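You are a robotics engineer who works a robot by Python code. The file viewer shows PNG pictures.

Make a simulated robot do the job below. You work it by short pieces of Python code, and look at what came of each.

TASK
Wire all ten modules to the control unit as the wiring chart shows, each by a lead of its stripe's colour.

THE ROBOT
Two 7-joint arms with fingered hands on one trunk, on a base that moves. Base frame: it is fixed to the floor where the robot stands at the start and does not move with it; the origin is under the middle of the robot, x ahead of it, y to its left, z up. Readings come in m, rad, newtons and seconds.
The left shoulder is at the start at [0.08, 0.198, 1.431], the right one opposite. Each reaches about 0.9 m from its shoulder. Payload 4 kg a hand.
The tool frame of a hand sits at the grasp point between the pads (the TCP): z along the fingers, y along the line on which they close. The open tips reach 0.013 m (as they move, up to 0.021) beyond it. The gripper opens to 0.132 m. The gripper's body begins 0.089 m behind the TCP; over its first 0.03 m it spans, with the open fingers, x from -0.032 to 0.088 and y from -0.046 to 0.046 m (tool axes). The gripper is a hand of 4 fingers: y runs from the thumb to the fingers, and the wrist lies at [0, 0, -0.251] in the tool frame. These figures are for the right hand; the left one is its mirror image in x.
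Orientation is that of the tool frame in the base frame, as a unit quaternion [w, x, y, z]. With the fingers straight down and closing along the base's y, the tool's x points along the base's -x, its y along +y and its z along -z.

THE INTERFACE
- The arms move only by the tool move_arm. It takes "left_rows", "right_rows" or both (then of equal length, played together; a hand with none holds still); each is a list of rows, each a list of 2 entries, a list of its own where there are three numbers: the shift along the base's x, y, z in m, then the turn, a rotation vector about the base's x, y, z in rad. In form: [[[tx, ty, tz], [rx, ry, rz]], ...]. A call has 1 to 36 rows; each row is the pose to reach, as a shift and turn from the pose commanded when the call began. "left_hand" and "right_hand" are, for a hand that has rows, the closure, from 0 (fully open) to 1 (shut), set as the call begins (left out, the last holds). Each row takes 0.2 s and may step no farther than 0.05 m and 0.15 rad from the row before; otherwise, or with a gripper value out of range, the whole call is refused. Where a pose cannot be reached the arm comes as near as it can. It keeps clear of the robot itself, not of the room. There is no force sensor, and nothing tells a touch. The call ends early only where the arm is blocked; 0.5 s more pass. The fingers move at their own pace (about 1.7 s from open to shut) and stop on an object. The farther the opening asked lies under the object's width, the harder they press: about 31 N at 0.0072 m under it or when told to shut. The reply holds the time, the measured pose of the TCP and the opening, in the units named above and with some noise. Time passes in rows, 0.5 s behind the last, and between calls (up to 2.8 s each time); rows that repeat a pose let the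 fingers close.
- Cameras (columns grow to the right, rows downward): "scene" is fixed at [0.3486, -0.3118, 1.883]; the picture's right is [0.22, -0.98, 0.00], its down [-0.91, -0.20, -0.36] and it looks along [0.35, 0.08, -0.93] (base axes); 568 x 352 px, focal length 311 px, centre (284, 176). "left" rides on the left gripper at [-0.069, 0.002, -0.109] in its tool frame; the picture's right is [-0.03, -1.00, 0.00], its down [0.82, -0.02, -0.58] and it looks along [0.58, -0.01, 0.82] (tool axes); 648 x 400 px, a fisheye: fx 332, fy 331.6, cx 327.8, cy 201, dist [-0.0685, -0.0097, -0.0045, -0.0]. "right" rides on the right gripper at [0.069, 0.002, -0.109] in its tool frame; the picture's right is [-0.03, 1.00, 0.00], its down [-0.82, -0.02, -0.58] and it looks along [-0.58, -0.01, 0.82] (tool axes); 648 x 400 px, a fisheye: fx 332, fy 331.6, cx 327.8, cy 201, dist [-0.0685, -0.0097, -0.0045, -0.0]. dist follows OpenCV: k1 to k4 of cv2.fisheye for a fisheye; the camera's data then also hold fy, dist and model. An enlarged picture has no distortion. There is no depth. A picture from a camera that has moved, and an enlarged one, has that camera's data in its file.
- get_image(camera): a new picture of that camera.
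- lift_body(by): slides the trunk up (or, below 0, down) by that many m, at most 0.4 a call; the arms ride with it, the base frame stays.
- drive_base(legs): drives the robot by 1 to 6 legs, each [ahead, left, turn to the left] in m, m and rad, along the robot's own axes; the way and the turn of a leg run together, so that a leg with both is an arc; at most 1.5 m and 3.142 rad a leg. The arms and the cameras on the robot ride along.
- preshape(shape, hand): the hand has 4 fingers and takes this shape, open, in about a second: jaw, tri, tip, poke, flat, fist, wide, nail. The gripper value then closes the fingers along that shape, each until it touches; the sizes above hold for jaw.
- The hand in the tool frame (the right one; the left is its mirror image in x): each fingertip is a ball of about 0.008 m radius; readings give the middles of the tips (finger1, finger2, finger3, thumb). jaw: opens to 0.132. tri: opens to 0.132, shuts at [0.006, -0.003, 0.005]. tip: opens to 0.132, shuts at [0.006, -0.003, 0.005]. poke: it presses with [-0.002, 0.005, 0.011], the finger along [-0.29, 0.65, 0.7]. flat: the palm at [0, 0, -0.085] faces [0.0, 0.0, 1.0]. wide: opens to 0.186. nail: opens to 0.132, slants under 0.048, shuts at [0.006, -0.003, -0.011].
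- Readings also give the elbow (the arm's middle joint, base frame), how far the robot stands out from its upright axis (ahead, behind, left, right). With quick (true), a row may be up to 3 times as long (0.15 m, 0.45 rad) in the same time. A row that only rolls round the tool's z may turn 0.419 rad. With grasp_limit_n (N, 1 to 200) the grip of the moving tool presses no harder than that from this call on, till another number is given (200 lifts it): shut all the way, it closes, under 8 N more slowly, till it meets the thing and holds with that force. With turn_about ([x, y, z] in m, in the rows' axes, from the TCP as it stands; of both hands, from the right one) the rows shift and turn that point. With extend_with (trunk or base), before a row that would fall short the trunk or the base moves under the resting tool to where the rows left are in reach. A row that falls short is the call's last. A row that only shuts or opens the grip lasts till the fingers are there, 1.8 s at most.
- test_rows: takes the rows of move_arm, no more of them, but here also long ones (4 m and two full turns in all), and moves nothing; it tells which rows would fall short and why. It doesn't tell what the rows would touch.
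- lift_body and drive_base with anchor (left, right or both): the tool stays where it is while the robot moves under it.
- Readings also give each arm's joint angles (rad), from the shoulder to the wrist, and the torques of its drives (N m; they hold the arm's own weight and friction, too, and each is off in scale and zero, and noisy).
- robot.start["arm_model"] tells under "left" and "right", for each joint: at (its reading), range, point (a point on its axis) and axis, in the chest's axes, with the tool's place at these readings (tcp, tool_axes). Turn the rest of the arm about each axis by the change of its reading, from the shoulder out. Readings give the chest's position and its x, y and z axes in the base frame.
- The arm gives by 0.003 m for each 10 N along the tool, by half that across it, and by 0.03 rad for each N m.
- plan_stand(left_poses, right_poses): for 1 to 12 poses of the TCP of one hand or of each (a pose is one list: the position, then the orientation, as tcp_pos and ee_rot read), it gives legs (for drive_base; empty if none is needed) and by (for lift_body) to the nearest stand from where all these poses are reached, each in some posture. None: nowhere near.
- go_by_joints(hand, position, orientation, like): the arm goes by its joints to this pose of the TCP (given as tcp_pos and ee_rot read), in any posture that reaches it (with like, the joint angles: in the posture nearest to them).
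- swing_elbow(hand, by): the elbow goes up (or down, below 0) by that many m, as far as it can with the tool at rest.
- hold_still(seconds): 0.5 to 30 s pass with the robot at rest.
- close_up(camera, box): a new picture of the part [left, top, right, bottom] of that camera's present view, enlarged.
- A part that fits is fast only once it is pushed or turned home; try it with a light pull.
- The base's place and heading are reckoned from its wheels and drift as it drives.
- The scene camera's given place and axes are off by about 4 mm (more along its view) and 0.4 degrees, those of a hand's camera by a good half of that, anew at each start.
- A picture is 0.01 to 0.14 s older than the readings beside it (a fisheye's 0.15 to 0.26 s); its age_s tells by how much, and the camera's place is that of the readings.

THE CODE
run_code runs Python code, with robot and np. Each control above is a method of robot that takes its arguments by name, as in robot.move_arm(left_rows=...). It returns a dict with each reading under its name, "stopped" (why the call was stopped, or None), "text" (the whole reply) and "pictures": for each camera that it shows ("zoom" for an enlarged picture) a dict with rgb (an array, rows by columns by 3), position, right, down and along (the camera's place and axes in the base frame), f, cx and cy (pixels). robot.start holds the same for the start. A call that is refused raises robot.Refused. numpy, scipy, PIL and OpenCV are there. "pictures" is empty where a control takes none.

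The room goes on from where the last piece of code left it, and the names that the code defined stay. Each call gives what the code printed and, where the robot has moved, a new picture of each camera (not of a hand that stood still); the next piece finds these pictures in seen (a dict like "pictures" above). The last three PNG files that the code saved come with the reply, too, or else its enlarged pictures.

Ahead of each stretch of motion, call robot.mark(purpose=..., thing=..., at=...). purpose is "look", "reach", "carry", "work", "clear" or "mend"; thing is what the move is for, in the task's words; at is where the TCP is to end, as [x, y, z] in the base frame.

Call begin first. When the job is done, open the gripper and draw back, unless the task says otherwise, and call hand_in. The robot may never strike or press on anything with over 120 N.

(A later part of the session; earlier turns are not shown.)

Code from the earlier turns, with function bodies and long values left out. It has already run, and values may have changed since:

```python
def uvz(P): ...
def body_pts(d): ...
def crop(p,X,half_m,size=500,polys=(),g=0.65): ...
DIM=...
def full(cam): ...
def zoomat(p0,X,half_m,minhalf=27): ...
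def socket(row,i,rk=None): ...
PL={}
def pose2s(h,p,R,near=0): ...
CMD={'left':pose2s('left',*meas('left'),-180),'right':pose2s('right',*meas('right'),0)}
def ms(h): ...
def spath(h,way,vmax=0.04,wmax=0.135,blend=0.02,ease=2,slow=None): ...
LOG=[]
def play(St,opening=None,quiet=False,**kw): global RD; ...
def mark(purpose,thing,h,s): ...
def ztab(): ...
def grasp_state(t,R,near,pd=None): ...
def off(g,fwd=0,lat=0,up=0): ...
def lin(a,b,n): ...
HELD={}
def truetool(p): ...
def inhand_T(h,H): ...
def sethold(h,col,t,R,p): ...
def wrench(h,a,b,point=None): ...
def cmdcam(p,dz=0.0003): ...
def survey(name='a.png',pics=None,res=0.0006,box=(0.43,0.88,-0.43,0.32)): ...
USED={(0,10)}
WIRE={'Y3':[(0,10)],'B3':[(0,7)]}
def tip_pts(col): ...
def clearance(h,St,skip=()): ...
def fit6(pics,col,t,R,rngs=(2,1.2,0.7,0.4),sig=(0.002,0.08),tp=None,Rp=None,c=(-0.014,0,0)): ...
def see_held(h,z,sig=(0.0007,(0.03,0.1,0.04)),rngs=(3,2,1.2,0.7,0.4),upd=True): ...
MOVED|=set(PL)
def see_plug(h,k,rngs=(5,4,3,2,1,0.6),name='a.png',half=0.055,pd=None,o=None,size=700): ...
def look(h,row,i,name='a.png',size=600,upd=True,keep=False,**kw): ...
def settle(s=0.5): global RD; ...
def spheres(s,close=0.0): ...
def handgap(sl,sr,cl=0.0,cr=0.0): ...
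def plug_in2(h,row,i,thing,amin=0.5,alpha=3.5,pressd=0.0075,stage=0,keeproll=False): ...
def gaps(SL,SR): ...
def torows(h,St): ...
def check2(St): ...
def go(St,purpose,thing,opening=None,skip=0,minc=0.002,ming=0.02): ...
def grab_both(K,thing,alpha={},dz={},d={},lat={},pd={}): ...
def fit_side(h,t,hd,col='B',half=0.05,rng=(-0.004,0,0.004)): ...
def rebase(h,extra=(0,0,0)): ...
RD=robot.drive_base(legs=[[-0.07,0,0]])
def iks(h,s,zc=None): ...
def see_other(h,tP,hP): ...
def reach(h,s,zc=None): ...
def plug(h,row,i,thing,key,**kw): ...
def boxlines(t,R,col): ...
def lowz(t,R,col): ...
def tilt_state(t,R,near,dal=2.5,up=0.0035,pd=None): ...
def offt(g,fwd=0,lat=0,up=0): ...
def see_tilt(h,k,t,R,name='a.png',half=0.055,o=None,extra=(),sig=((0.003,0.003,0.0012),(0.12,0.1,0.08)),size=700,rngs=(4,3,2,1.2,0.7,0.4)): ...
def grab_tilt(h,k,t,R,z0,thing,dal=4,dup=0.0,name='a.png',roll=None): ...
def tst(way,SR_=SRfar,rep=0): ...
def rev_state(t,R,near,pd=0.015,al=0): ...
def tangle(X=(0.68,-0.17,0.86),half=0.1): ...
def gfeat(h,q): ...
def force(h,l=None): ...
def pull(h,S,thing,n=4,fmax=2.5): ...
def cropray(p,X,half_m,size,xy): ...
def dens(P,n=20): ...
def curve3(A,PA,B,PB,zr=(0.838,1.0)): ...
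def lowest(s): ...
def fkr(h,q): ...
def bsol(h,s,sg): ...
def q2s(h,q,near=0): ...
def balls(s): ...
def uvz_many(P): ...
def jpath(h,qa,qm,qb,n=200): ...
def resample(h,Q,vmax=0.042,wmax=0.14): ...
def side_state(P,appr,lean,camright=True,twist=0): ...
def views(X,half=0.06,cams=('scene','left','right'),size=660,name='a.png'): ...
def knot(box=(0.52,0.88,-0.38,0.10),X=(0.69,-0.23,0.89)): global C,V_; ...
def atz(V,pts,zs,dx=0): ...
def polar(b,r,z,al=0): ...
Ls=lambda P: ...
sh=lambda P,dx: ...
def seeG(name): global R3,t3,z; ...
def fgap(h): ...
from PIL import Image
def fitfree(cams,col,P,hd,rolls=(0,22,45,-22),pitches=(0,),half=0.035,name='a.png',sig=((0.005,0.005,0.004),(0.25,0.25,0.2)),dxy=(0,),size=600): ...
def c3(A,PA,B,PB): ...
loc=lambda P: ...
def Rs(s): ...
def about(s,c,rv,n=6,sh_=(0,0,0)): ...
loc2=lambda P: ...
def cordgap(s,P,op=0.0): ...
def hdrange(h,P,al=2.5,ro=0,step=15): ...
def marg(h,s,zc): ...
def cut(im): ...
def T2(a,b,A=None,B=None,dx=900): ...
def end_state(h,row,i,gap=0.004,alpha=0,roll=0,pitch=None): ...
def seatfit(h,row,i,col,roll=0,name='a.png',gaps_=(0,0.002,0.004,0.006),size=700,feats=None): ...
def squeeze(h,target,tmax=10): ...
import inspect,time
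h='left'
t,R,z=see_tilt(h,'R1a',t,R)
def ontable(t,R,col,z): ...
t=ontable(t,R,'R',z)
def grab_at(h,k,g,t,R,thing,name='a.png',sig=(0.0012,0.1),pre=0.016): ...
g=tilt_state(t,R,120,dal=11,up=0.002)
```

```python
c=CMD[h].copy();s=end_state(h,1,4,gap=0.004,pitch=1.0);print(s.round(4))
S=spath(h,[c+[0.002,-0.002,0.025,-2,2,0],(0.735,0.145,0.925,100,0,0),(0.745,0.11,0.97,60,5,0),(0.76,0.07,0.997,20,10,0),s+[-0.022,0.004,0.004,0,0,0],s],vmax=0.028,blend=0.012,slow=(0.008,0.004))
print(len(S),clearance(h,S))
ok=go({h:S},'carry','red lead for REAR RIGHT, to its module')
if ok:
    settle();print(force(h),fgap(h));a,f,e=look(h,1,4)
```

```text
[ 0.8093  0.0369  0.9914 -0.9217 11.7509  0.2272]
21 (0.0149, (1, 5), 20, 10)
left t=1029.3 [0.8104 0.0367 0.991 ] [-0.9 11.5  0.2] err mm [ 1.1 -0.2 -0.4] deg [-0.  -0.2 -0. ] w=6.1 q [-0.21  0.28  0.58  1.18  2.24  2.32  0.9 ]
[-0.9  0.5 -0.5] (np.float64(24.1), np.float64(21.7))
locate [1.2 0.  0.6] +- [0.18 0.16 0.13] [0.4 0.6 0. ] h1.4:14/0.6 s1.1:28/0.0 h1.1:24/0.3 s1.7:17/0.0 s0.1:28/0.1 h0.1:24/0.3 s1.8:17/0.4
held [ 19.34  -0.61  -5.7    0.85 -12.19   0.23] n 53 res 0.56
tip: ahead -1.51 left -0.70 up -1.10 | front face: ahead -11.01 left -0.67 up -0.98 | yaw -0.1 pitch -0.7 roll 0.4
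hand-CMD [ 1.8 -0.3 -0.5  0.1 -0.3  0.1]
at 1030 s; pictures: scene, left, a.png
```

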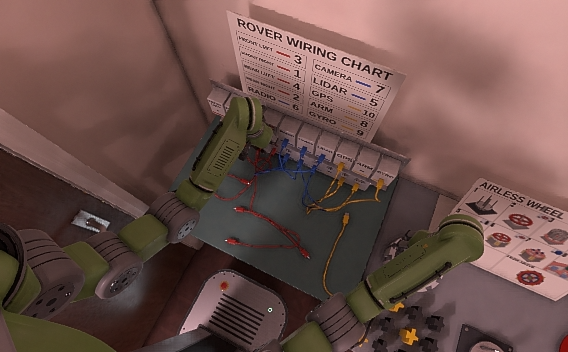

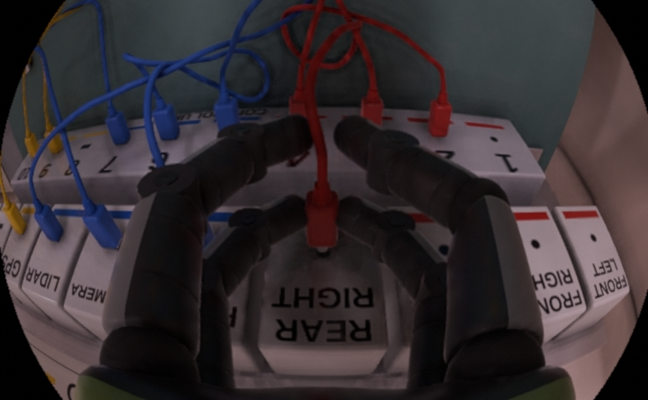

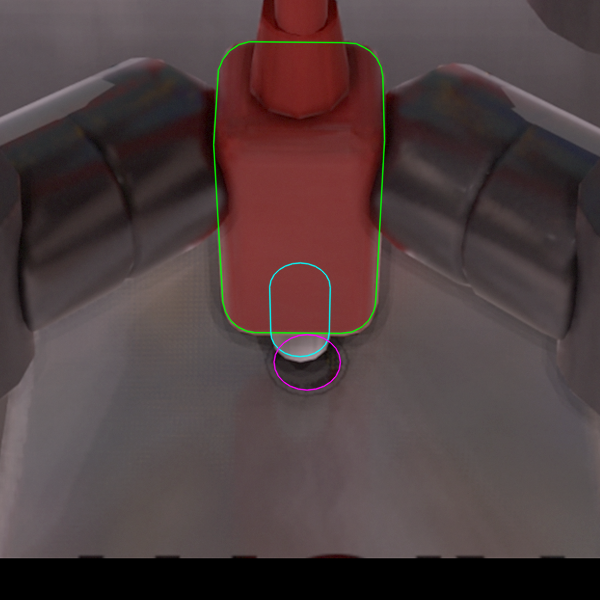

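```python
src=inspect.getsource(plug_in2)
src=src.replace("(a[0]<0.0014 and F_[0]>2.0)","(a[0]<(0.0003 if col=='R' else 0.0014) and F_[0]>2.0) or (col=='R' and a[0]<0.0014 and (abs(a[1])>0.0007 or abs(a[2])>0.0009))")
open('pi2.py','w').write(src);exec(compile(src,'pi2.py','exec'),globals())
ok=plug(h,1,4,'red lead for REAR RIGHT, plug into its module','R1',pressd=0.0085);print(fgap(h))
```

```text
mouth force [ 3.6 -0.5  0.1]
locate [ 2.   0.4 -0.2] +- [0.17 0.35 0.12] [ 0.1 -0.9  0.3] s1.1:28/0.1 h1.1:24/0.2 s1.7:17/0.2 s0.1:28/0.1 h0.1:24/0.3 s0.8:28/0.3 h0.8:28/0.1
held [ 19.15  -0.46  -6.14   0.79 -13.46   0.91] n 55 res 0.87
tip: ahead 2.32 left -0.06 up -0.50 | front face: ahead -7.18 left -0.04 up -0.16 | yaw -0.2 pitch -2.0 roll 1.0
hand-CMD [ 1.  -0.5 -0.1  0.1 -0.3  0. ]
push force [13.8 -0.7  0.6]
locate [ 0.1 -0.2  0.3] +- [0.16 0.37 0.14] [-0.   1.7  1.7] s1.1:28/0.2 h1.1:24/0.2 s1.7:17/0.1 s0.5:19/0.1 s0.1:28/0.1 h0.1:24/0.2
held [ 17.36  -0.06  -6.04   1.34 -10.39   0.19] n 46 res 0.96
tip: ahead 11.27 left 0.38 up -1.30 | front face: ahead 1.78 left 0.30 up -1.49 | yaw 0.5 pitch 1.1 roll -0.1
hand-CMD [-3.9 -0.6 -0.8  0.3 -0.2 -0.2]
label shift left 0.3 up 0.0 match 0.97
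gap mm -0.36 (raw -0.36)
locate [ 1.7 -0.5  0.4] +- [0.16 0.37 0.13] [ 0.7 -0.3  0.5] s1.1:28/0.1 h1.1:24/0.2 s1.7:17/0.1 s0.5:19/0.1 s0.1:28/0.1 h0.1:24/0.2
held [ 17.28  -0.37  -6.13   1.08 -11.05  -0.07] n 50 res 0.80
tip: ahead 10.65 left 0.29 up -0.82 | front face: ahead 1.16 left 0.26 up -0.96 | yaw 0.2 pitch 0.9 roll -0.2
hand-CMD [ 4.2 -0.3 -0.3  0.2  0.2 -0.2]
label shift left 0.2 up 0.0 match 0.97
gap mm -0.24 (raw -0.24)
pull force [-3.1 -0.2  0.9]
SEATED 1 4
{'Y3': [(0, 10), (1, 8)], 'B3': [(0, 7), (1, 6)], 'R1': [(0, 2), (1, 4)], 'Y1': [], 'Y2': [(0, 9), (1, 10)], 'B2': [(0, 5), (1, 7)], 'B1': [(0, 6), (1, 5)], 'R4': [(0, 4)], 'R3': [(0, 3)]}
(np.float64(24.2), np.float64(21.7))
at 1035 s; pictures: scene, left, a.png
```

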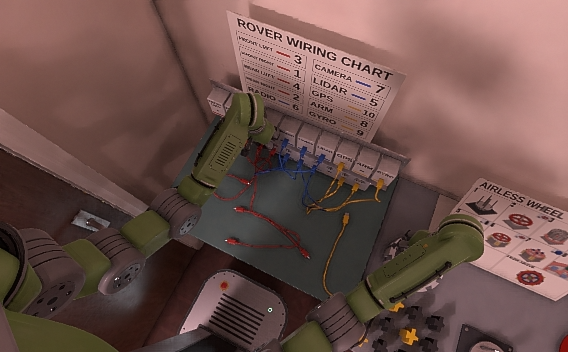

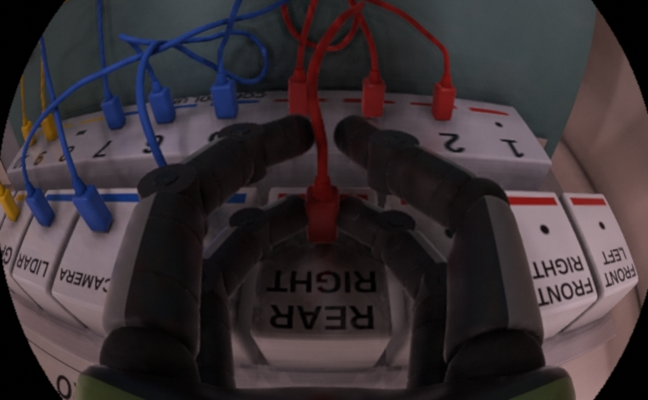

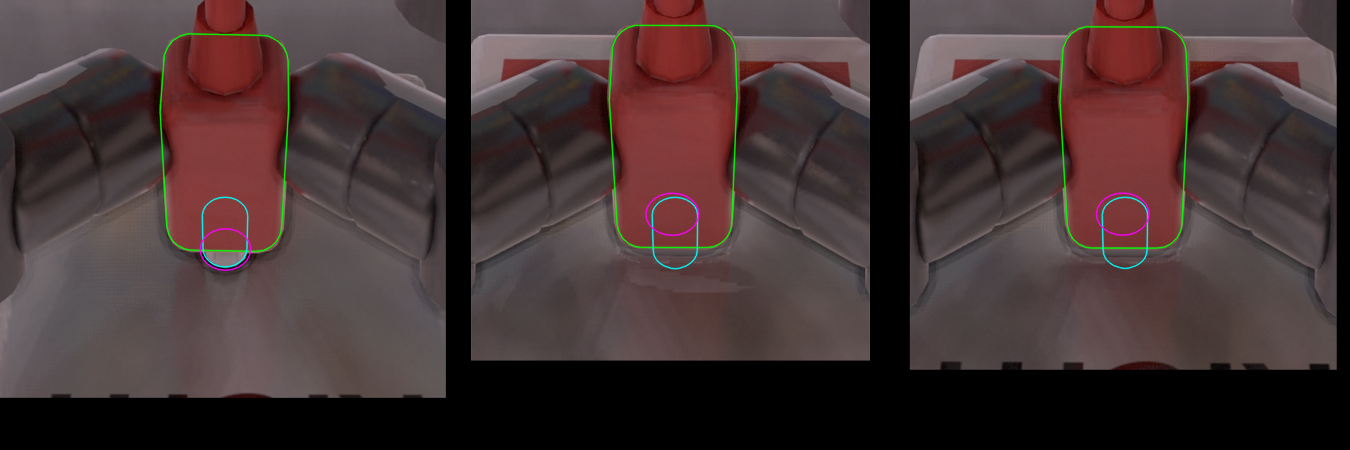

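```python
C=survey('a.png',res=0.0004,box=(0.46,0.88,-0.28,0.30))
o=views((0.72,0.07,0.86),0.09,cams=('left',),size=900,name='b.png')
```

```text
0 R [0.8469 0.081 ] 4 n 27 area 208
1 R [0.8477 0.0291] 0 n 19 area 220
2 R [0.6955 0.0531] -89 n 46 area 443
3 R [0.5945 0.048 ] 106 n 62 area 455
4 R [ 0.5557 -0.2393] -112 n 80 area 425
5 R [0.4879 0.0215] 104 n 54 area 427
6 B [ 0.8577 -0.0257] 0 n 53 area 259
7 B [ 0.8542 -0.0799] 2 n 44 area 248
8 B [ 0.8499 -0.134 ] 0 n 37 area 230
9 Y [ 0.8476 -0.2411] -4 n 24 area 222
10 Y [ 0.8473 -0.2952] -8 n 26 area 232
11 Y [ 0.7356 -0.303 ] 9 n 53 area 535
Traceback (most recent call last):
  File "code427", line 2, in <module>
    o=views((0.72,0.07,0.86),0.09,cams=('left',),size=900,name='b.png')
  File "code231", line 6, in views
    sheet(ims,len(ims),name);return out
    ~~~~~^^^^^^^^^^^^^^^^^^^
  File "code27", line 31, in sheet
    while len(ims)%n: ims.append(np.zeros_like(ims[0]))
          ~~~~~~~~^~
ZeroDivisionError: integer modulo by zero
at 1035 s; pictures: a.png
```

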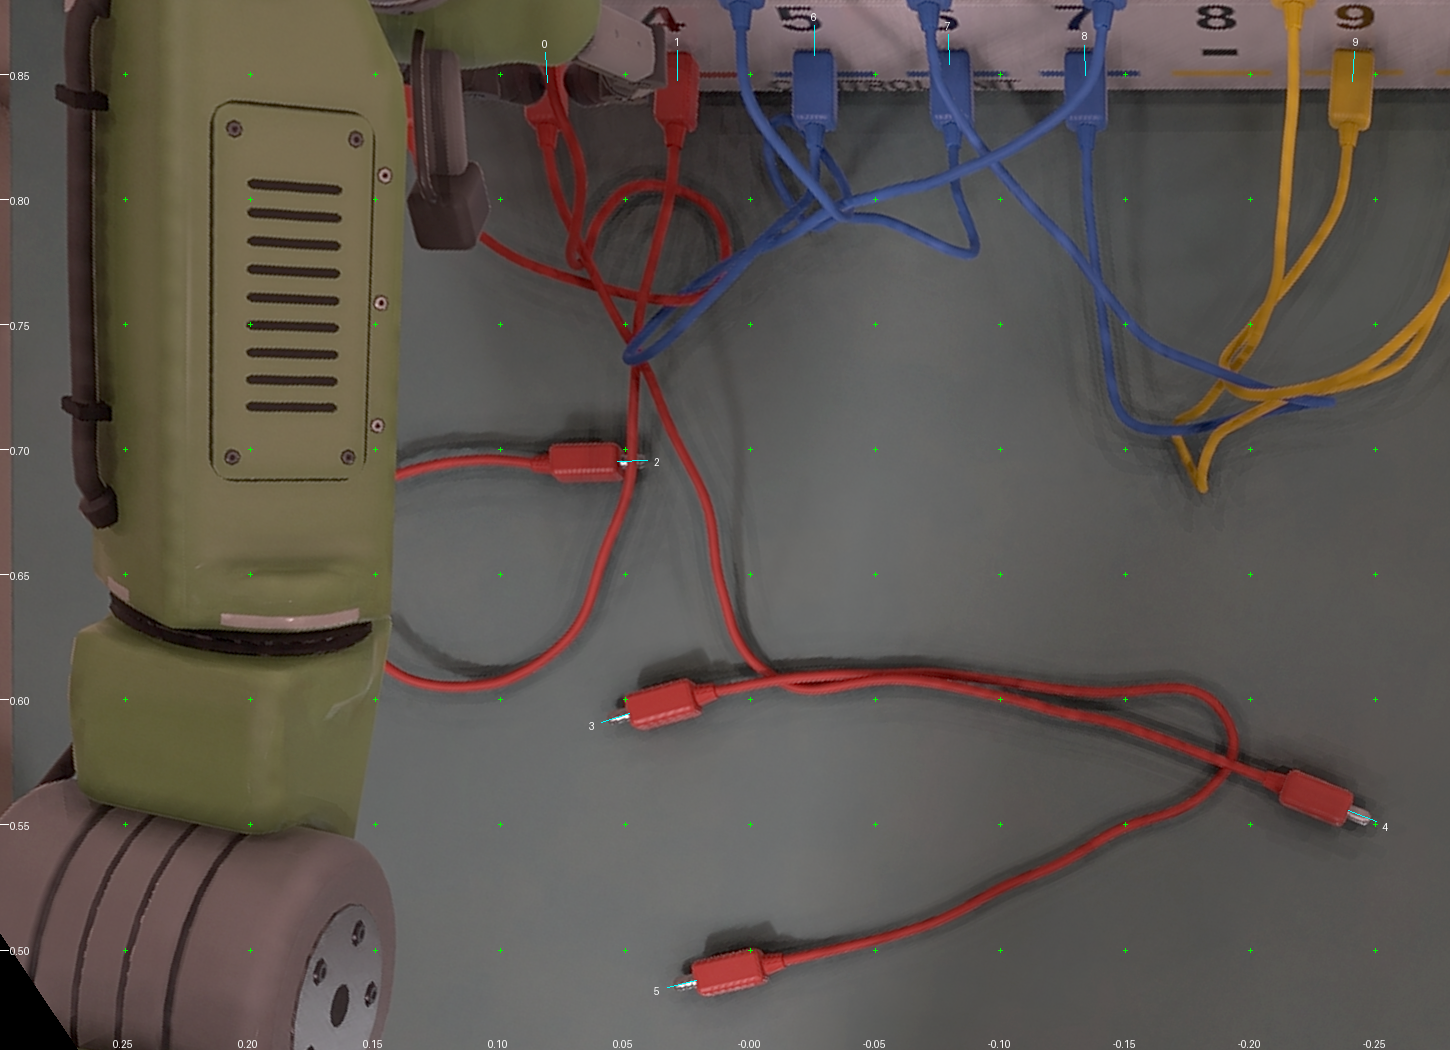

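```python
PL['R4b']=(C[2]['t'],C[2]['R'])
def rel_states(h,way,fw=0.003,**kw):
    c=CMD[h].copy();c1=c+[fw,0,0,0,0,0];CMD[h]=c1
    S=np.r_[[c1,c1],spath(h,[c1+[-0.003,0,0.014,0,0,0],c1+[-0.018,0.002,0.042,0,0,0]]+list(way),blend=0.012,**kw)];CMD[h]=c;return S
g=grasp_state(*PL['R4b'],-88);pre=off(g,0,0,0.04)
S=rel_states(h,[(0.735,0.08,1.03,-35,6,0),(0.695,0.088,0.975,-80,2.5,0),pre+[0,0.006,0.03,0,0,0],pre])
print(len(S),clearance(h,S[4:]))
ok=go({h:S},'reach','red lead for REAR LEFT, second plug',{h:0.0215},skip=4);settle()
o=see_plug(h,'R4b')
```

```text
18 (0.0319, (1, 4), 0, 8)
left t=1039.1 [0.6964 0.0727 0.8912] [-88.8   2.6  -0.3] err mm [ 1.3 -0.4  1.1] deg [ 0.1  0.1 -0.3] w=21.4 q [-0.09 -0.11  0.89  1.    2.4   2.22 -0.66]
R4b left [0.6923 0.0507] hd -90.3 moved [-3.1 -2.4] n 48 res 0.22 | free dz -5.3 ypr [ 2.  -3.6  0.5] 83
at 1040 s; pictures: scene, left, a.png
```

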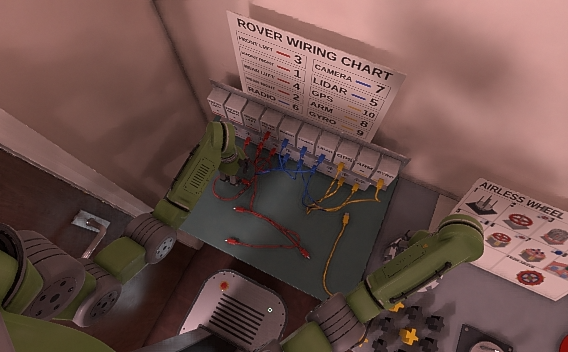

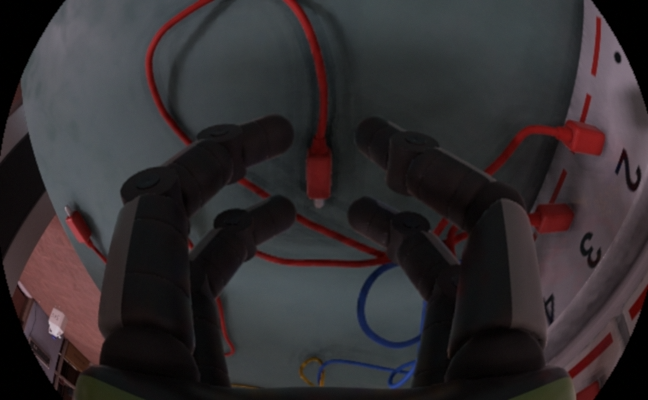

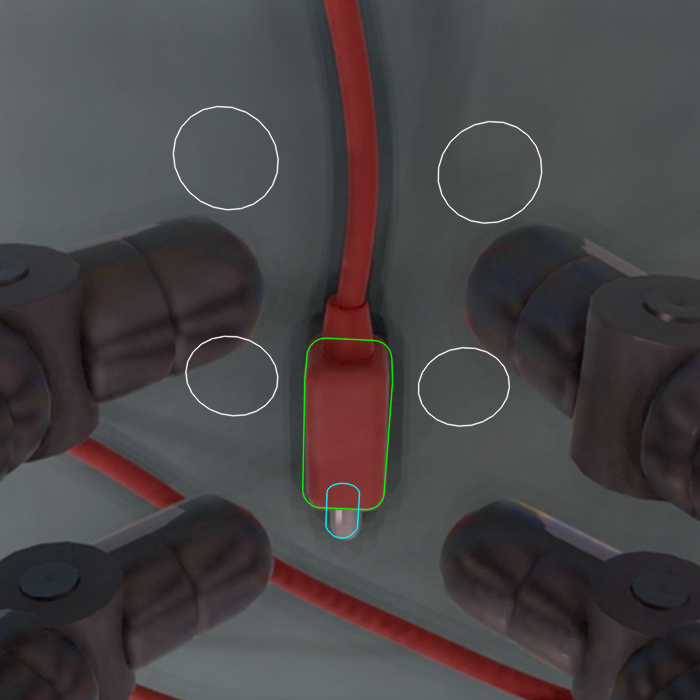

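```python
DR0=dict(DIM['R']);DR1=dict(DR0,W=DR0['H'],H=DR0['W'])
DIM['R']=DR1; o=see_plug(h,'R4b',name='a.png')
```

```text
R4b left [0.6928 0.0509] hd -88.5 moved [0.5 0.2] n 86 res 0.05 | free dz -0.1 ypr [ 0.1 -4.6  0.6] 90
at 1040 s; pictures: a.png
```

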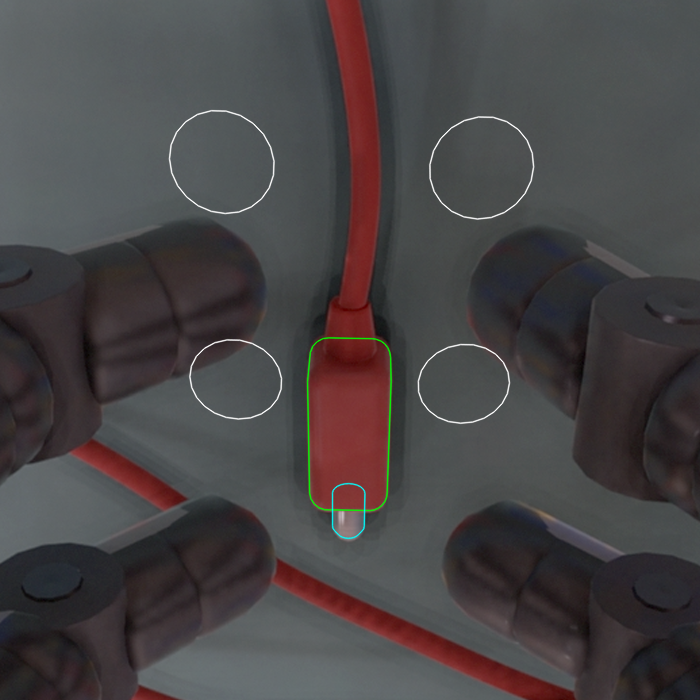

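```python
ok=grab_both({h:'R4b'},'red lead for REAR LEFT, second plug',dz={h:-0.0003})
print(fgap(h),inhand_T(h,HELD[h]))
```

```text
landing force {'left': array([ 0.3, -0.1, -2.3])}
left [  5.3  12.6 -11.3  -6. ] [ 0.1 -0.2 -0.3]
first [20.72 -0.52 -4.37  1.91 -2.36  0.25] 55
held [20.4  -0.51 -3.84  2.   -1.01  0.36] n 54 res 0.59
(np.float64(23.9), np.float64(11.3)) [20.4  -0.51 -3.84  2.   -1.01  0.36]
at 1042 s; pictures: scene, left, a.png
```

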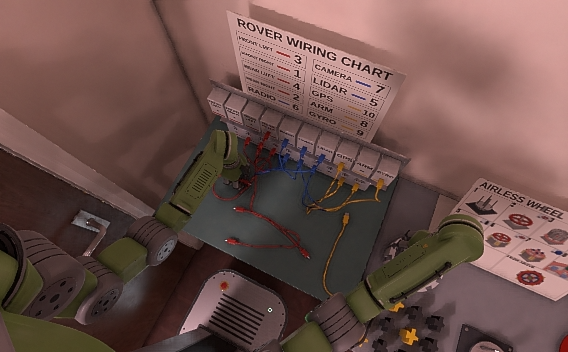

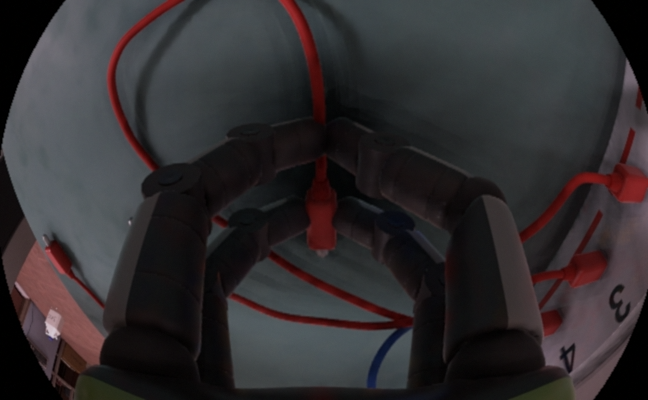

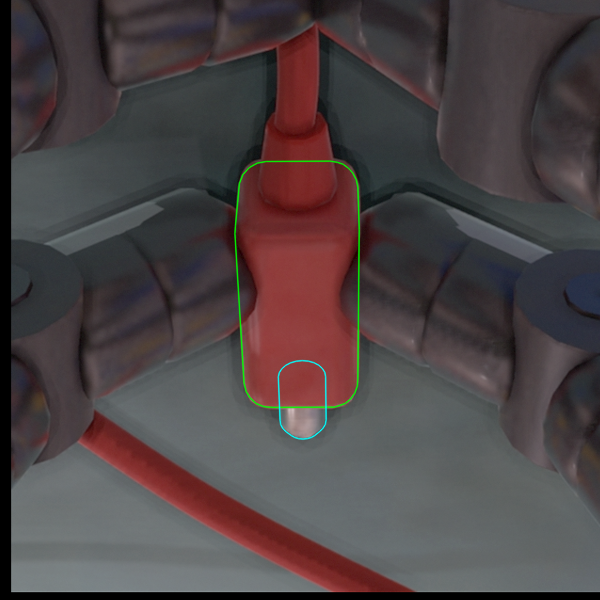

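```python
c=CMD[h].copy();s=end_state(h,1,3,gap=0.004,alpha=3.0);print(s.round(4))
S=spath(h,[c+[0,0.010,0.028,0,0,0],(0.70,0.108,0.935,-58,3,0),(0.742,0.11,0.988,-17,3,0),s+[-0.022,0.002,0.004,0,0,0],s],vmax=0.028,blend=0.012,slow=(0.008,0.004))
print(len(S),clearance(h,S))
ok=go({h:S},'carry','red lead for REAR LEFT, to its module')
if ok:
    settle();print(force(h),fgap(h));a,f,e=look(h,1,3)
```

```text
[ 0.8087  0.1016  0.9933 -1.7971  3.0001  0.1069]
16 (0.0164, (1, 4), 15, 10)
left t=1046.1 [0.809  0.1014 0.9931] [-1.7  3.1  0. ] err mm [ 0.3 -0.2 -0.2] deg [ 0.1  0.1 -0.1] w=6.1 q [-0.07  0.33  0.7   0.94  2.18  2.46  0.66]
[-0.7  0.3  0.6] (np.float64(22.9), np.float64(21.7))
locate [ 0.6  0.8 -0.4] +- [0.68 0.31 0.41] [-0.1 -0.1  1.3] h1.3:16/0.4 s0.7:18/0.2 h0.8:28/0.3 s0.9:21/0.4
held [19.75  0.02 -3.98  3.2   0.16  0.41] n 39 res 1.21
tip: ahead -2.12 left 0.59 up 0.26 | front face: ahead -11.60 left 0.35 up -0.29 | yaw 1.4 pitch 3.3 roll 0.4
hand-CMD [ 1.7 -0.3 -0.6  0.2  0.2  0. ]
at 1047 s; pictures: scene, left, a.png
```

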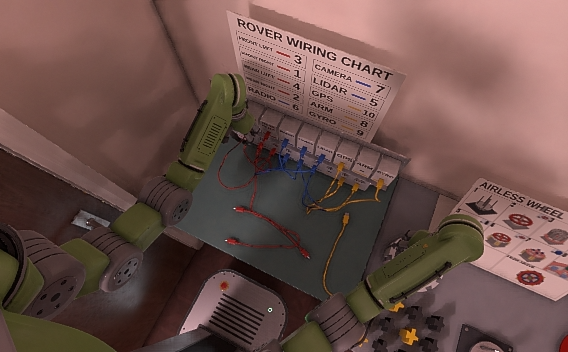

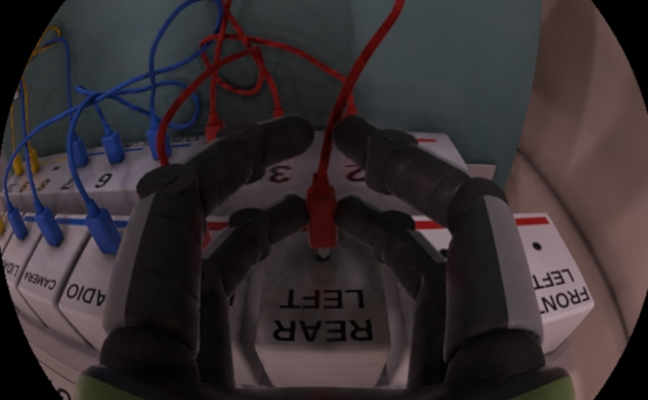

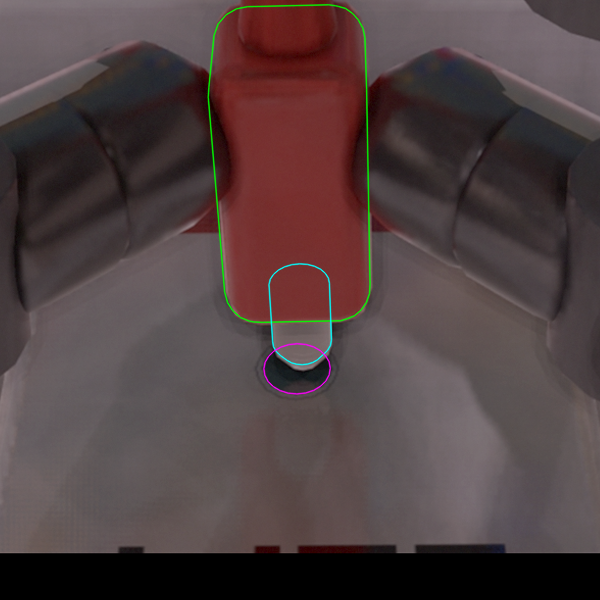

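```python
ok=plug(h,1,3,'red lead for REAR LEFT, plug into its module','R4',pressd=0.0085);print(fgap(h))
```

```text
mouth force [ 3.6 -0.7 -0.7]
locate [1.  0.8 0.9] +- [0.69 0.33 0.44] [ 0.1 -0.9  0.6] h1.3:14/0.5 s0.7:18/0.2 h0.8:28/0.2
held [19.46  0.36 -4.38  3.72  1.    0.37] n 50 res 1.10
tip: ahead 1.95 left 0.21 up -0.11 | front face: ahead -7.52 left -0.13 up -0.79 | yaw 2.0 pitch 4.1 roll 0.4
hand-CMD [ 0.7 -0.5 -0.2  0.3  0.1  0.1]
push force [ 9.  -0.6 -1.6]
locate [0.8 0.2 0.1] +- [0.78 0.94 0.96] [ 0.  -0.4  1.6] s0.7:18/0.2 h0.8:28/0.3 s0.9:21/0.6
held [ 14.39   0.03 -13.45   2.41 -25.06  -0.  ] n 22 res 1.17
tip: ahead 10.47 left 1.06 up -11.26 | front face: ahead 1.63 left 0.98 up -7.77 | yaw 0.5 pitch -21.5 roll -0.4
hand-CMD [-2.   0.  -0.3  0.3  0.  -0.3]
label shift left 0.7 up -0.3 match 0.97
gap mm 5.46 (raw 5.75)
ODD FIT
{'Y3': [(0, 10), (1, 8)], 'B3': [(0, 7), (1, 6)], 'R1': [(0, 2), (1, 4)], 'Y1': [], 'Y2': [(0, 9), (1, 10)], 'B2': [(0, 5), (1, 7)], 'B1': [(0, 6), (1, 5)], 'R4': [(0, 4)], 'R3': [(0, 3)]}
(np.float64(18.4), np.float64(21.1))
at 1050 s; pictures: scene, left, a.png
```

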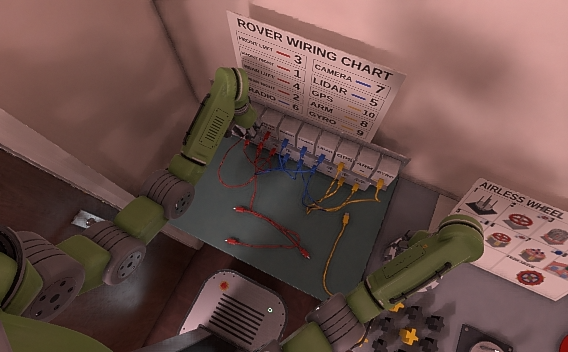

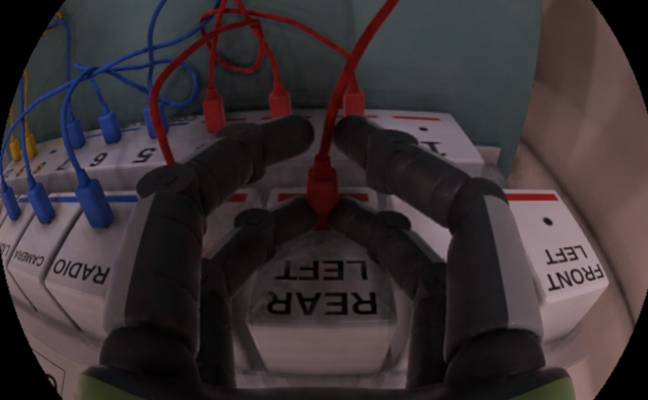

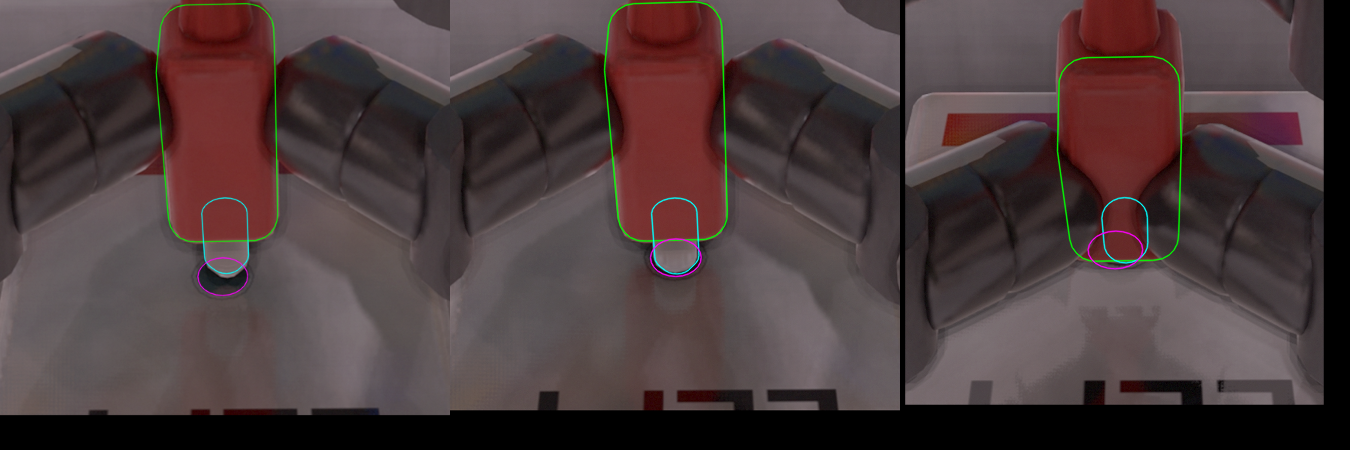

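```python
o=seatfit(h,1,3,'R',0,gaps_=(0,0.002,0.004,0.006,0.008));print(CMD[h],ms(h),uvz(socket(1,3)))
for r in LOG[-12:]: print(r['time'],uvz(np.array(r['left_tcp_pos'])).round(4),r['left_width'],np.round(np.array(r['left_fingertips'])[:,1]*1000,1))
```

```text
locate [0.8 0.2 0.1] +- [0.78 0.94 0.95] [ 0.  -0.4  1.5] s0.7:18/0.2 h0.8:28/0.3 s0.9:21/0.5
seat 1 3 face (ahead,left,up) mm [-3.2   0.68 -0.22] ypr [-0.4  0.1 -0.7] n [40, 40, 40, 11, 10]
[ 0.8303  0.1019  0.9953 -1.7971  3.5     0.1069] [ 0.8276  0.0995  0.9954 -1.6422  3.4964 -0.2561] [0.8419 0.1005 0.9902]
1033.4 [0.8065 0.0364 0.9928] 0.0064 [ 10.9  12.4 -11.8 -10.8]
1034.5 [0.8056 0.0365 0.9937] 0.0057 [ 10.9  12.2 -12.  -10.8]
1035.0 [0.8056 0.0368 0.9938] 0.0058 [ 10.9  12.2 -12.  -10.8]
1039.1 [0.696  0.0909 0.8956] 0.0214 [ 18.9  19.  -18.3 -18.5]
1039.6 [0.6962 0.0908 0.8954] 0.0214 [ 18.9  19.  -18.3 -18.5]
1040.9 [0.6934 0.0889 0.8555] 0.0214 [ 18.9  19.  -18.3 -18.5]
1042.0 [0.6925 0.0883 0.8539] 0.0091 [  5.3  12.6 -11.3  -6. ]
1046.1 [0.7907 0.1019 0.9973] 0.0061 [ 10.2  12.  -13.9 -11.5]
1046.8 [0.7908 0.1019 0.9976] 0.0058 [ 10.2  11.4 -11.5 -11.5]
1048.0 [0.7958 0.0998 0.9978] 0.0056 [ 10.2  11.4 -11.5 -11.5]
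1048.6 [0.796  0.0997 0.9979] 0.0057 [ 10.2  11.4 -11.5 -11.5]
1050.3 [0.8094 0.1001 0.9995] 0.0054 [ 10.2   9.2  -9.2 -10.9]
at 1050 s; pictures: a.png
```

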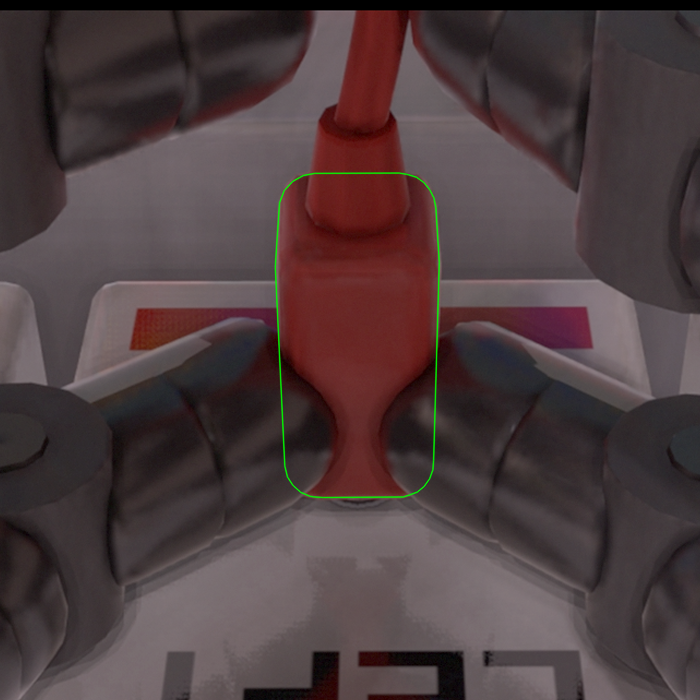

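```python
c=CMD[h].copy();g=np.array([0.8183,0.1015,0.9910,-0.5,6,0])
mark('mend','red lead for REAR LEFT, new pinch on the half-seated plug',h,g)
play({h:[c+[-0.003,0,0,0,0,0]]*2+lin(c+[-0.003,0,0,0,0,0],g,3)},{h:0.0215},quiet=True);settle()
o=seatfit(h,1,3,'R',0,gaps_=(0.002,0.004));t6,R6,z,im=o
tp=pose2s(h,*truetool(z),0);print('pinch rel. face mm',((tp[:3]-uvz(t6))*1000).round(1),tp[3:].round(1))
```

```text
locate [ 1.  -0.2  1. ] +- [0.78 0.92 0.61] [-1.6 -2.   1.2] s1.6:18/0.1 h0.8:28/0.2 s0.9:21/0.4
seat 1 3 face (ahead,left,up) mm [-2.42  0.65 -0.43] ypr [-0.7  0.4 -1.6] n [76, 76]
pinch rel. face mm [-20.2   0.6   1.6] [-0.3  6.   0.1]
at 1052 s; pictures: scene, left, a.png
```

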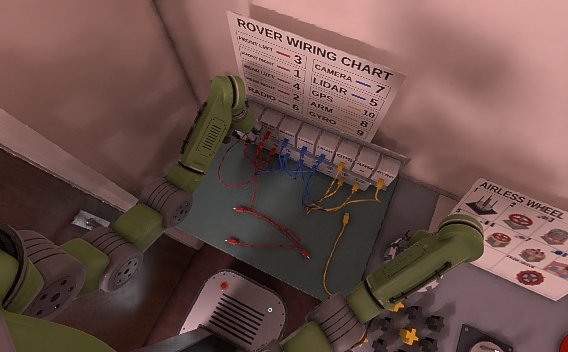

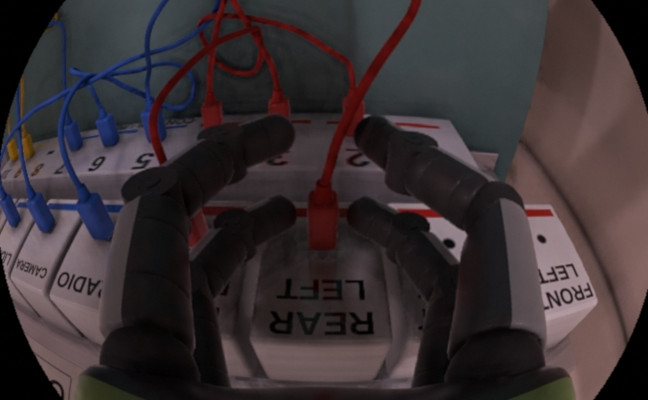

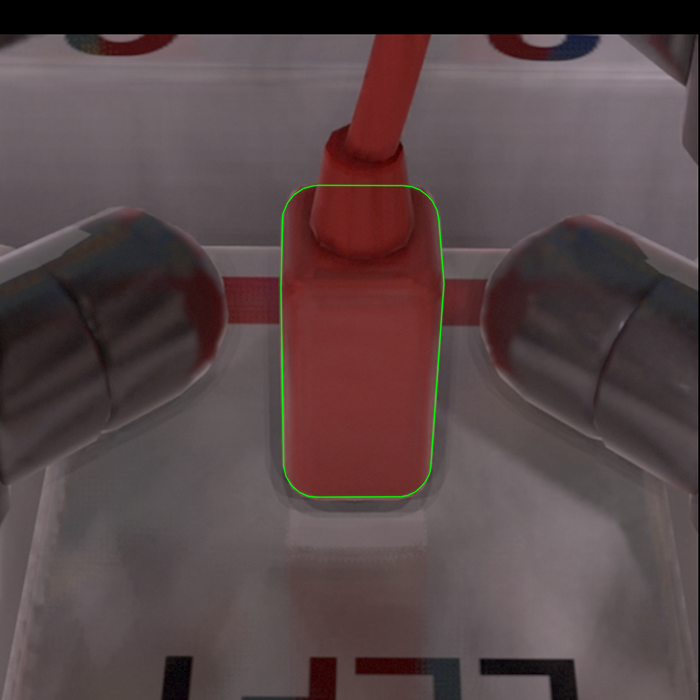

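```python
g=CMD[h]+[0,-0.0005,-0.0012,0,0,0]
play({h:[g]*3},{h:DIM['R']['W']-0.0075},quiet=True);print(fgap(h));squeeze(h,24.4)
base=LOG[-1];c=CMD[h].copy();s=c+[0.0095,0,0,0,0,0]
mark('work','red lead for REAR LEFT, plug into its module',h,s)
play({h:lin(c,s,4)});settle()
print(wrench(h,base,LOG[-1])[0].round(1),fgap(h))
o=seatfit(h,1,3,'R',0)
```

```text
(np.float64(23.1), np.float64(13.2))
1055.2 (np.float64(25.8), np.float64(22.3)) 0.0055
1056.9 (np.float64(24.9), np.float64(22.2)) 0.0071
1058.5 (np.float64(24.9), np.float64(21.2)) 0.005
1060.0 (np.float64(24.9), np.float64(22.6)) 0.006
1061.6 (np.float64(23.7), np.float64(21.3)) 0.0055
left t=1063.0 [0.8232 0.1006 0.989 ] [-0.3  5.7 -0.1] err mm [-4.6 -0.4 -0.8] deg [ 0.2 -0.3 -0.1] w=5.5 q [-0.08  0.38  0.61  0.97  2.26  2.35  0.76]
[12.6 -1.  -0.8] (np.float64(22.3), np.float64(22.2))
locate [0.9 0.6 0.1] +- [0.76 0.93 0.62] [ 0.8 -0.3  0.8] s1.6:17/0.1 h0.8:28/0.1 s0.9:21/0.3
seat 1 3 face (ahead,left,up) mm [-0.32  0.74 -0.13] ypr [ 0.2 -0.4 -0.8] n [68, 68, 34, 28]
at 1064 s; pictures: scene, left, a.png
```

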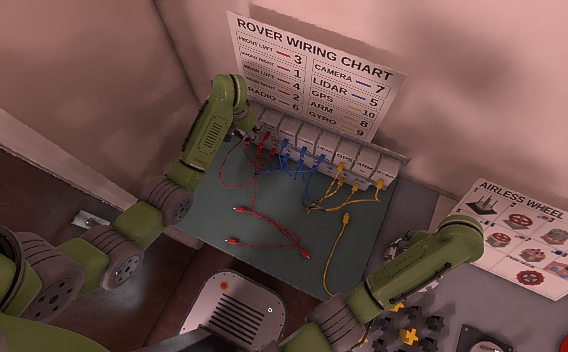

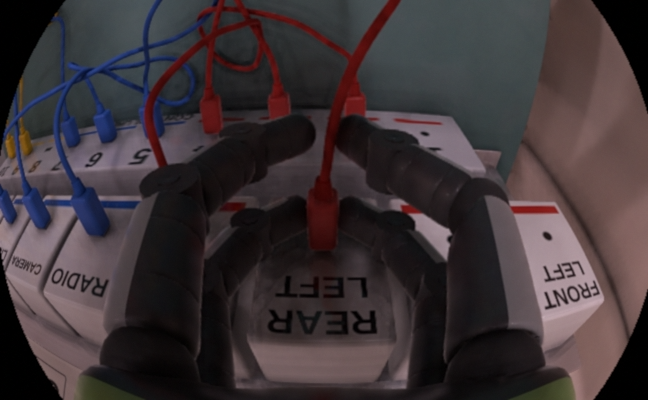

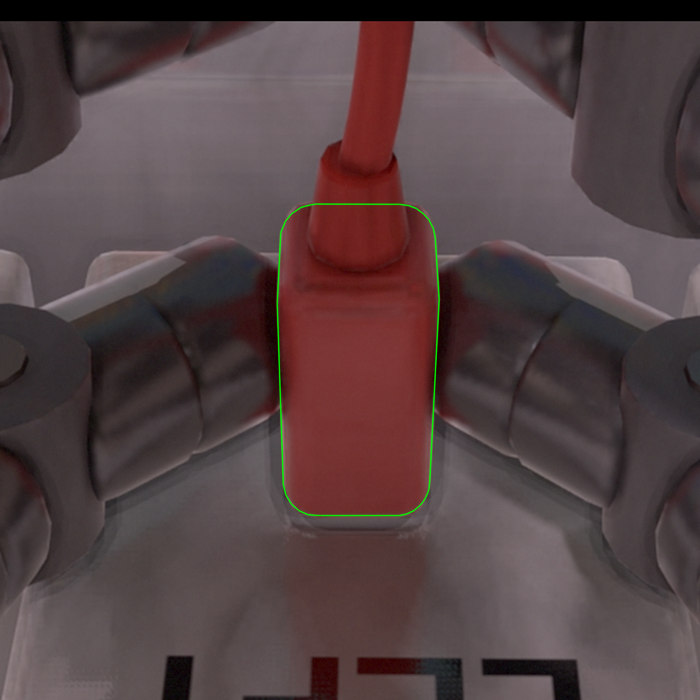

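```python
c=CMD[h].copy();s=c+[-0.0095,0,0,0,0,0]
mark('work','red lead for REAR LEFT, light pull',h,s)
play({h:[c+[0.0012,0,0,0,0,0]]+lin(c,s,3)});settle()
print(wrench(h,base,LOG[-1])[0].round(1),fgap(h))
o=seatfit(h,1,3,'R',0)
C=survey('b.png',res=0.0004,box=(0.46,0.88,-0.28,0.30))
```

```text
left t=1064.6 [0.8229 0.1001 0.9902] [-0.5  6.1  0. ] err mm [ 4.6 -0.9  0.4] deg [-0.   0.1  0. ] w=5.5 q [-0.08  0.34  0.64  1.    2.24  2.37  0.75]
[-7.5 -0.1 -0.3] (np.float64(22.7), np.float64(21.9))
locate [ 0.3  0.1 -0.5] +- [0.77 0.93 0.61] [-0.6 -0.5  1.6] s1.6:18/0.2 h0.8:28/0.2 s0.9:21/0.3
seat 1 3 face (ahead,left,up) mm [-0.59  0.83 -0.1 ] ypr [ 0.2 -0.4 -1. ] n [68, 68, 67, 29]
0 R [0.8468 0.0826] 8 n 26 area 253
1 R [0.8476 0.0292] 0 n 22 area 225
2 R [0.5947 0.0481] 107 n 39 area 453
3 R [ 0.556  -0.2394] -110 n 36 area 430
4 R [0.4875 0.0213] 106 n 33 area 427
5 B [ 0.8581 -0.0257] -1 n 52 area 263
6 B [ 0.8536 -0.0797] 3 n 42 area 242
7 B [ 0.8498 -0.1341] 0 n 35 area 225
8 Y [ 0.8475 -0.2421] -8 n 23 area 223
9 Y [ 0.8472 -0.2953] -8 n 19 area 234
10 Y [ 0.7356 -0.303 ] 9 n 54 area 531
at 1065 s; pictures: scene, a.png, b.png
```

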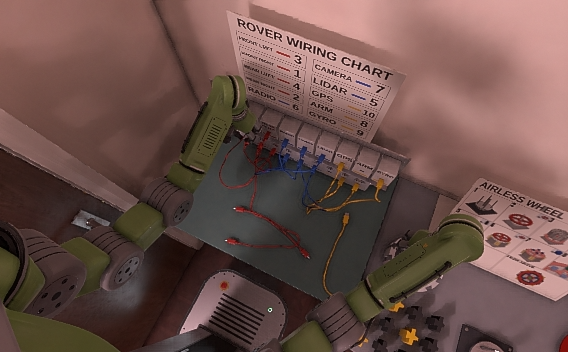

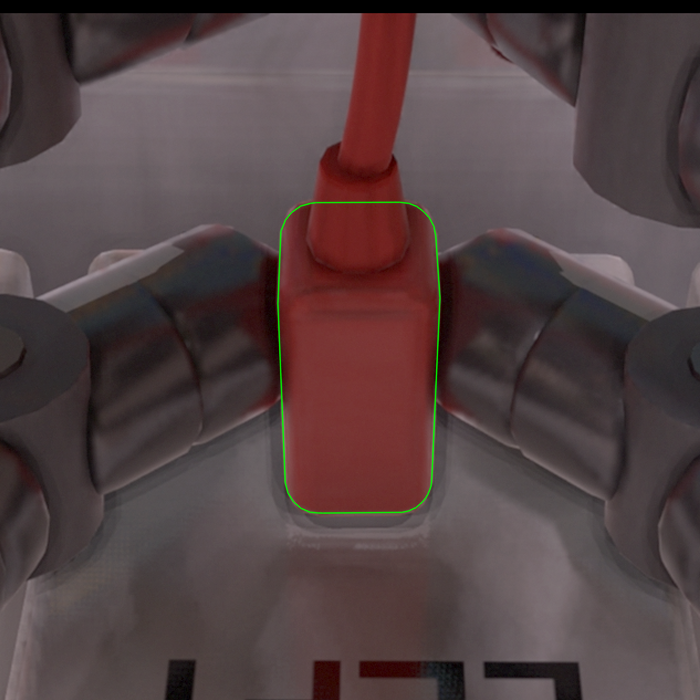

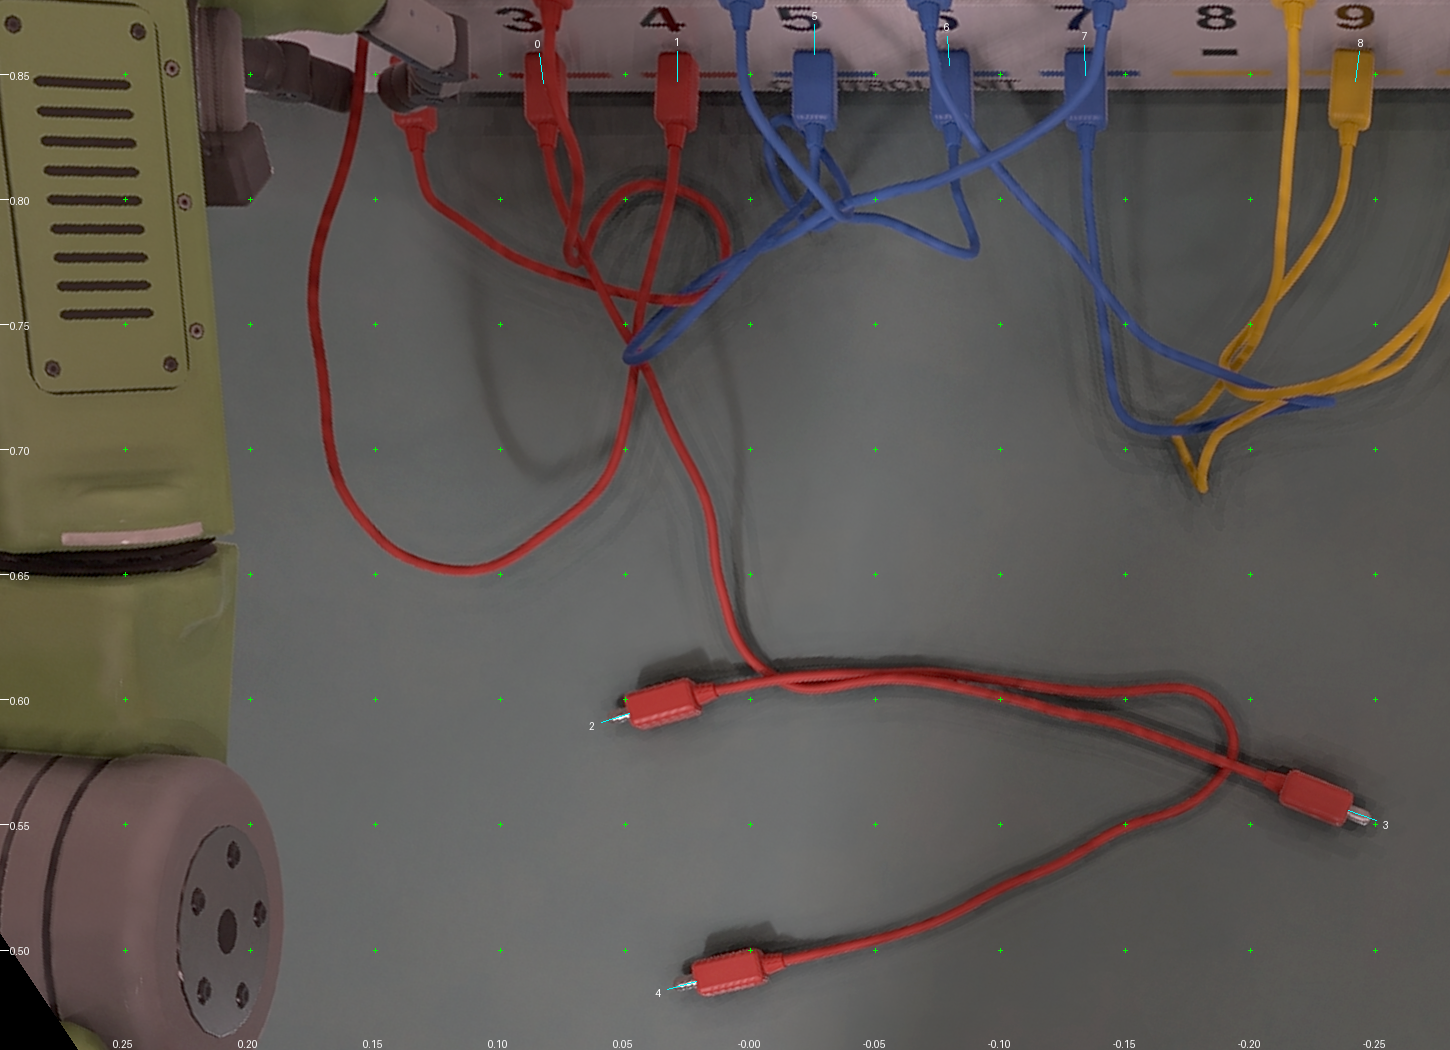

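```python
USED.add((1,3));WIRE['R4'].append((1,3));DIM['R']=DR0
g=grasp_state(*PL['R2a'],106);g[4]=-6;pre=off(g,0,0,0.04);print(pre)
S=rel_states(h,[(0.72,0.075,1.04,35,3,0),(0.625,0.035,1.0,85,-3,0),pre+[0,0,0.03,-3,0,0],pre],fw=0.004)
print(len(S),clearance(h,S[4:]))
ok=go({h:S},'reach','red lead for FRONT RIGHT, first plug',{h:0.0215},skip=4);settle()
o=see_plug(h,'R2a')
```

```text
[  0.5995   0.0288   0.8901 106.0124  -6.       0.    ]
19 (0.0358, (1, 3), 0, 8)
left t=1069.3 [0.6    0.0274 0.8908] [106.3  -6.    0.2] err mm [ 0.5 -1.5  0.8] deg [0.3 0.  0.2] w=20.8 q [-0.3  -0.31  0.73  1.51  2.33  2.39  2.86]
R2a left [0.5939 0.0504] hd 104.2 moved [-0.   2.4] n 91 res 0.06 | free dz 1.6 ypr [ 0.   3.  -0.2] 90
at 1070 s; pictures: scene, left, a.png
```

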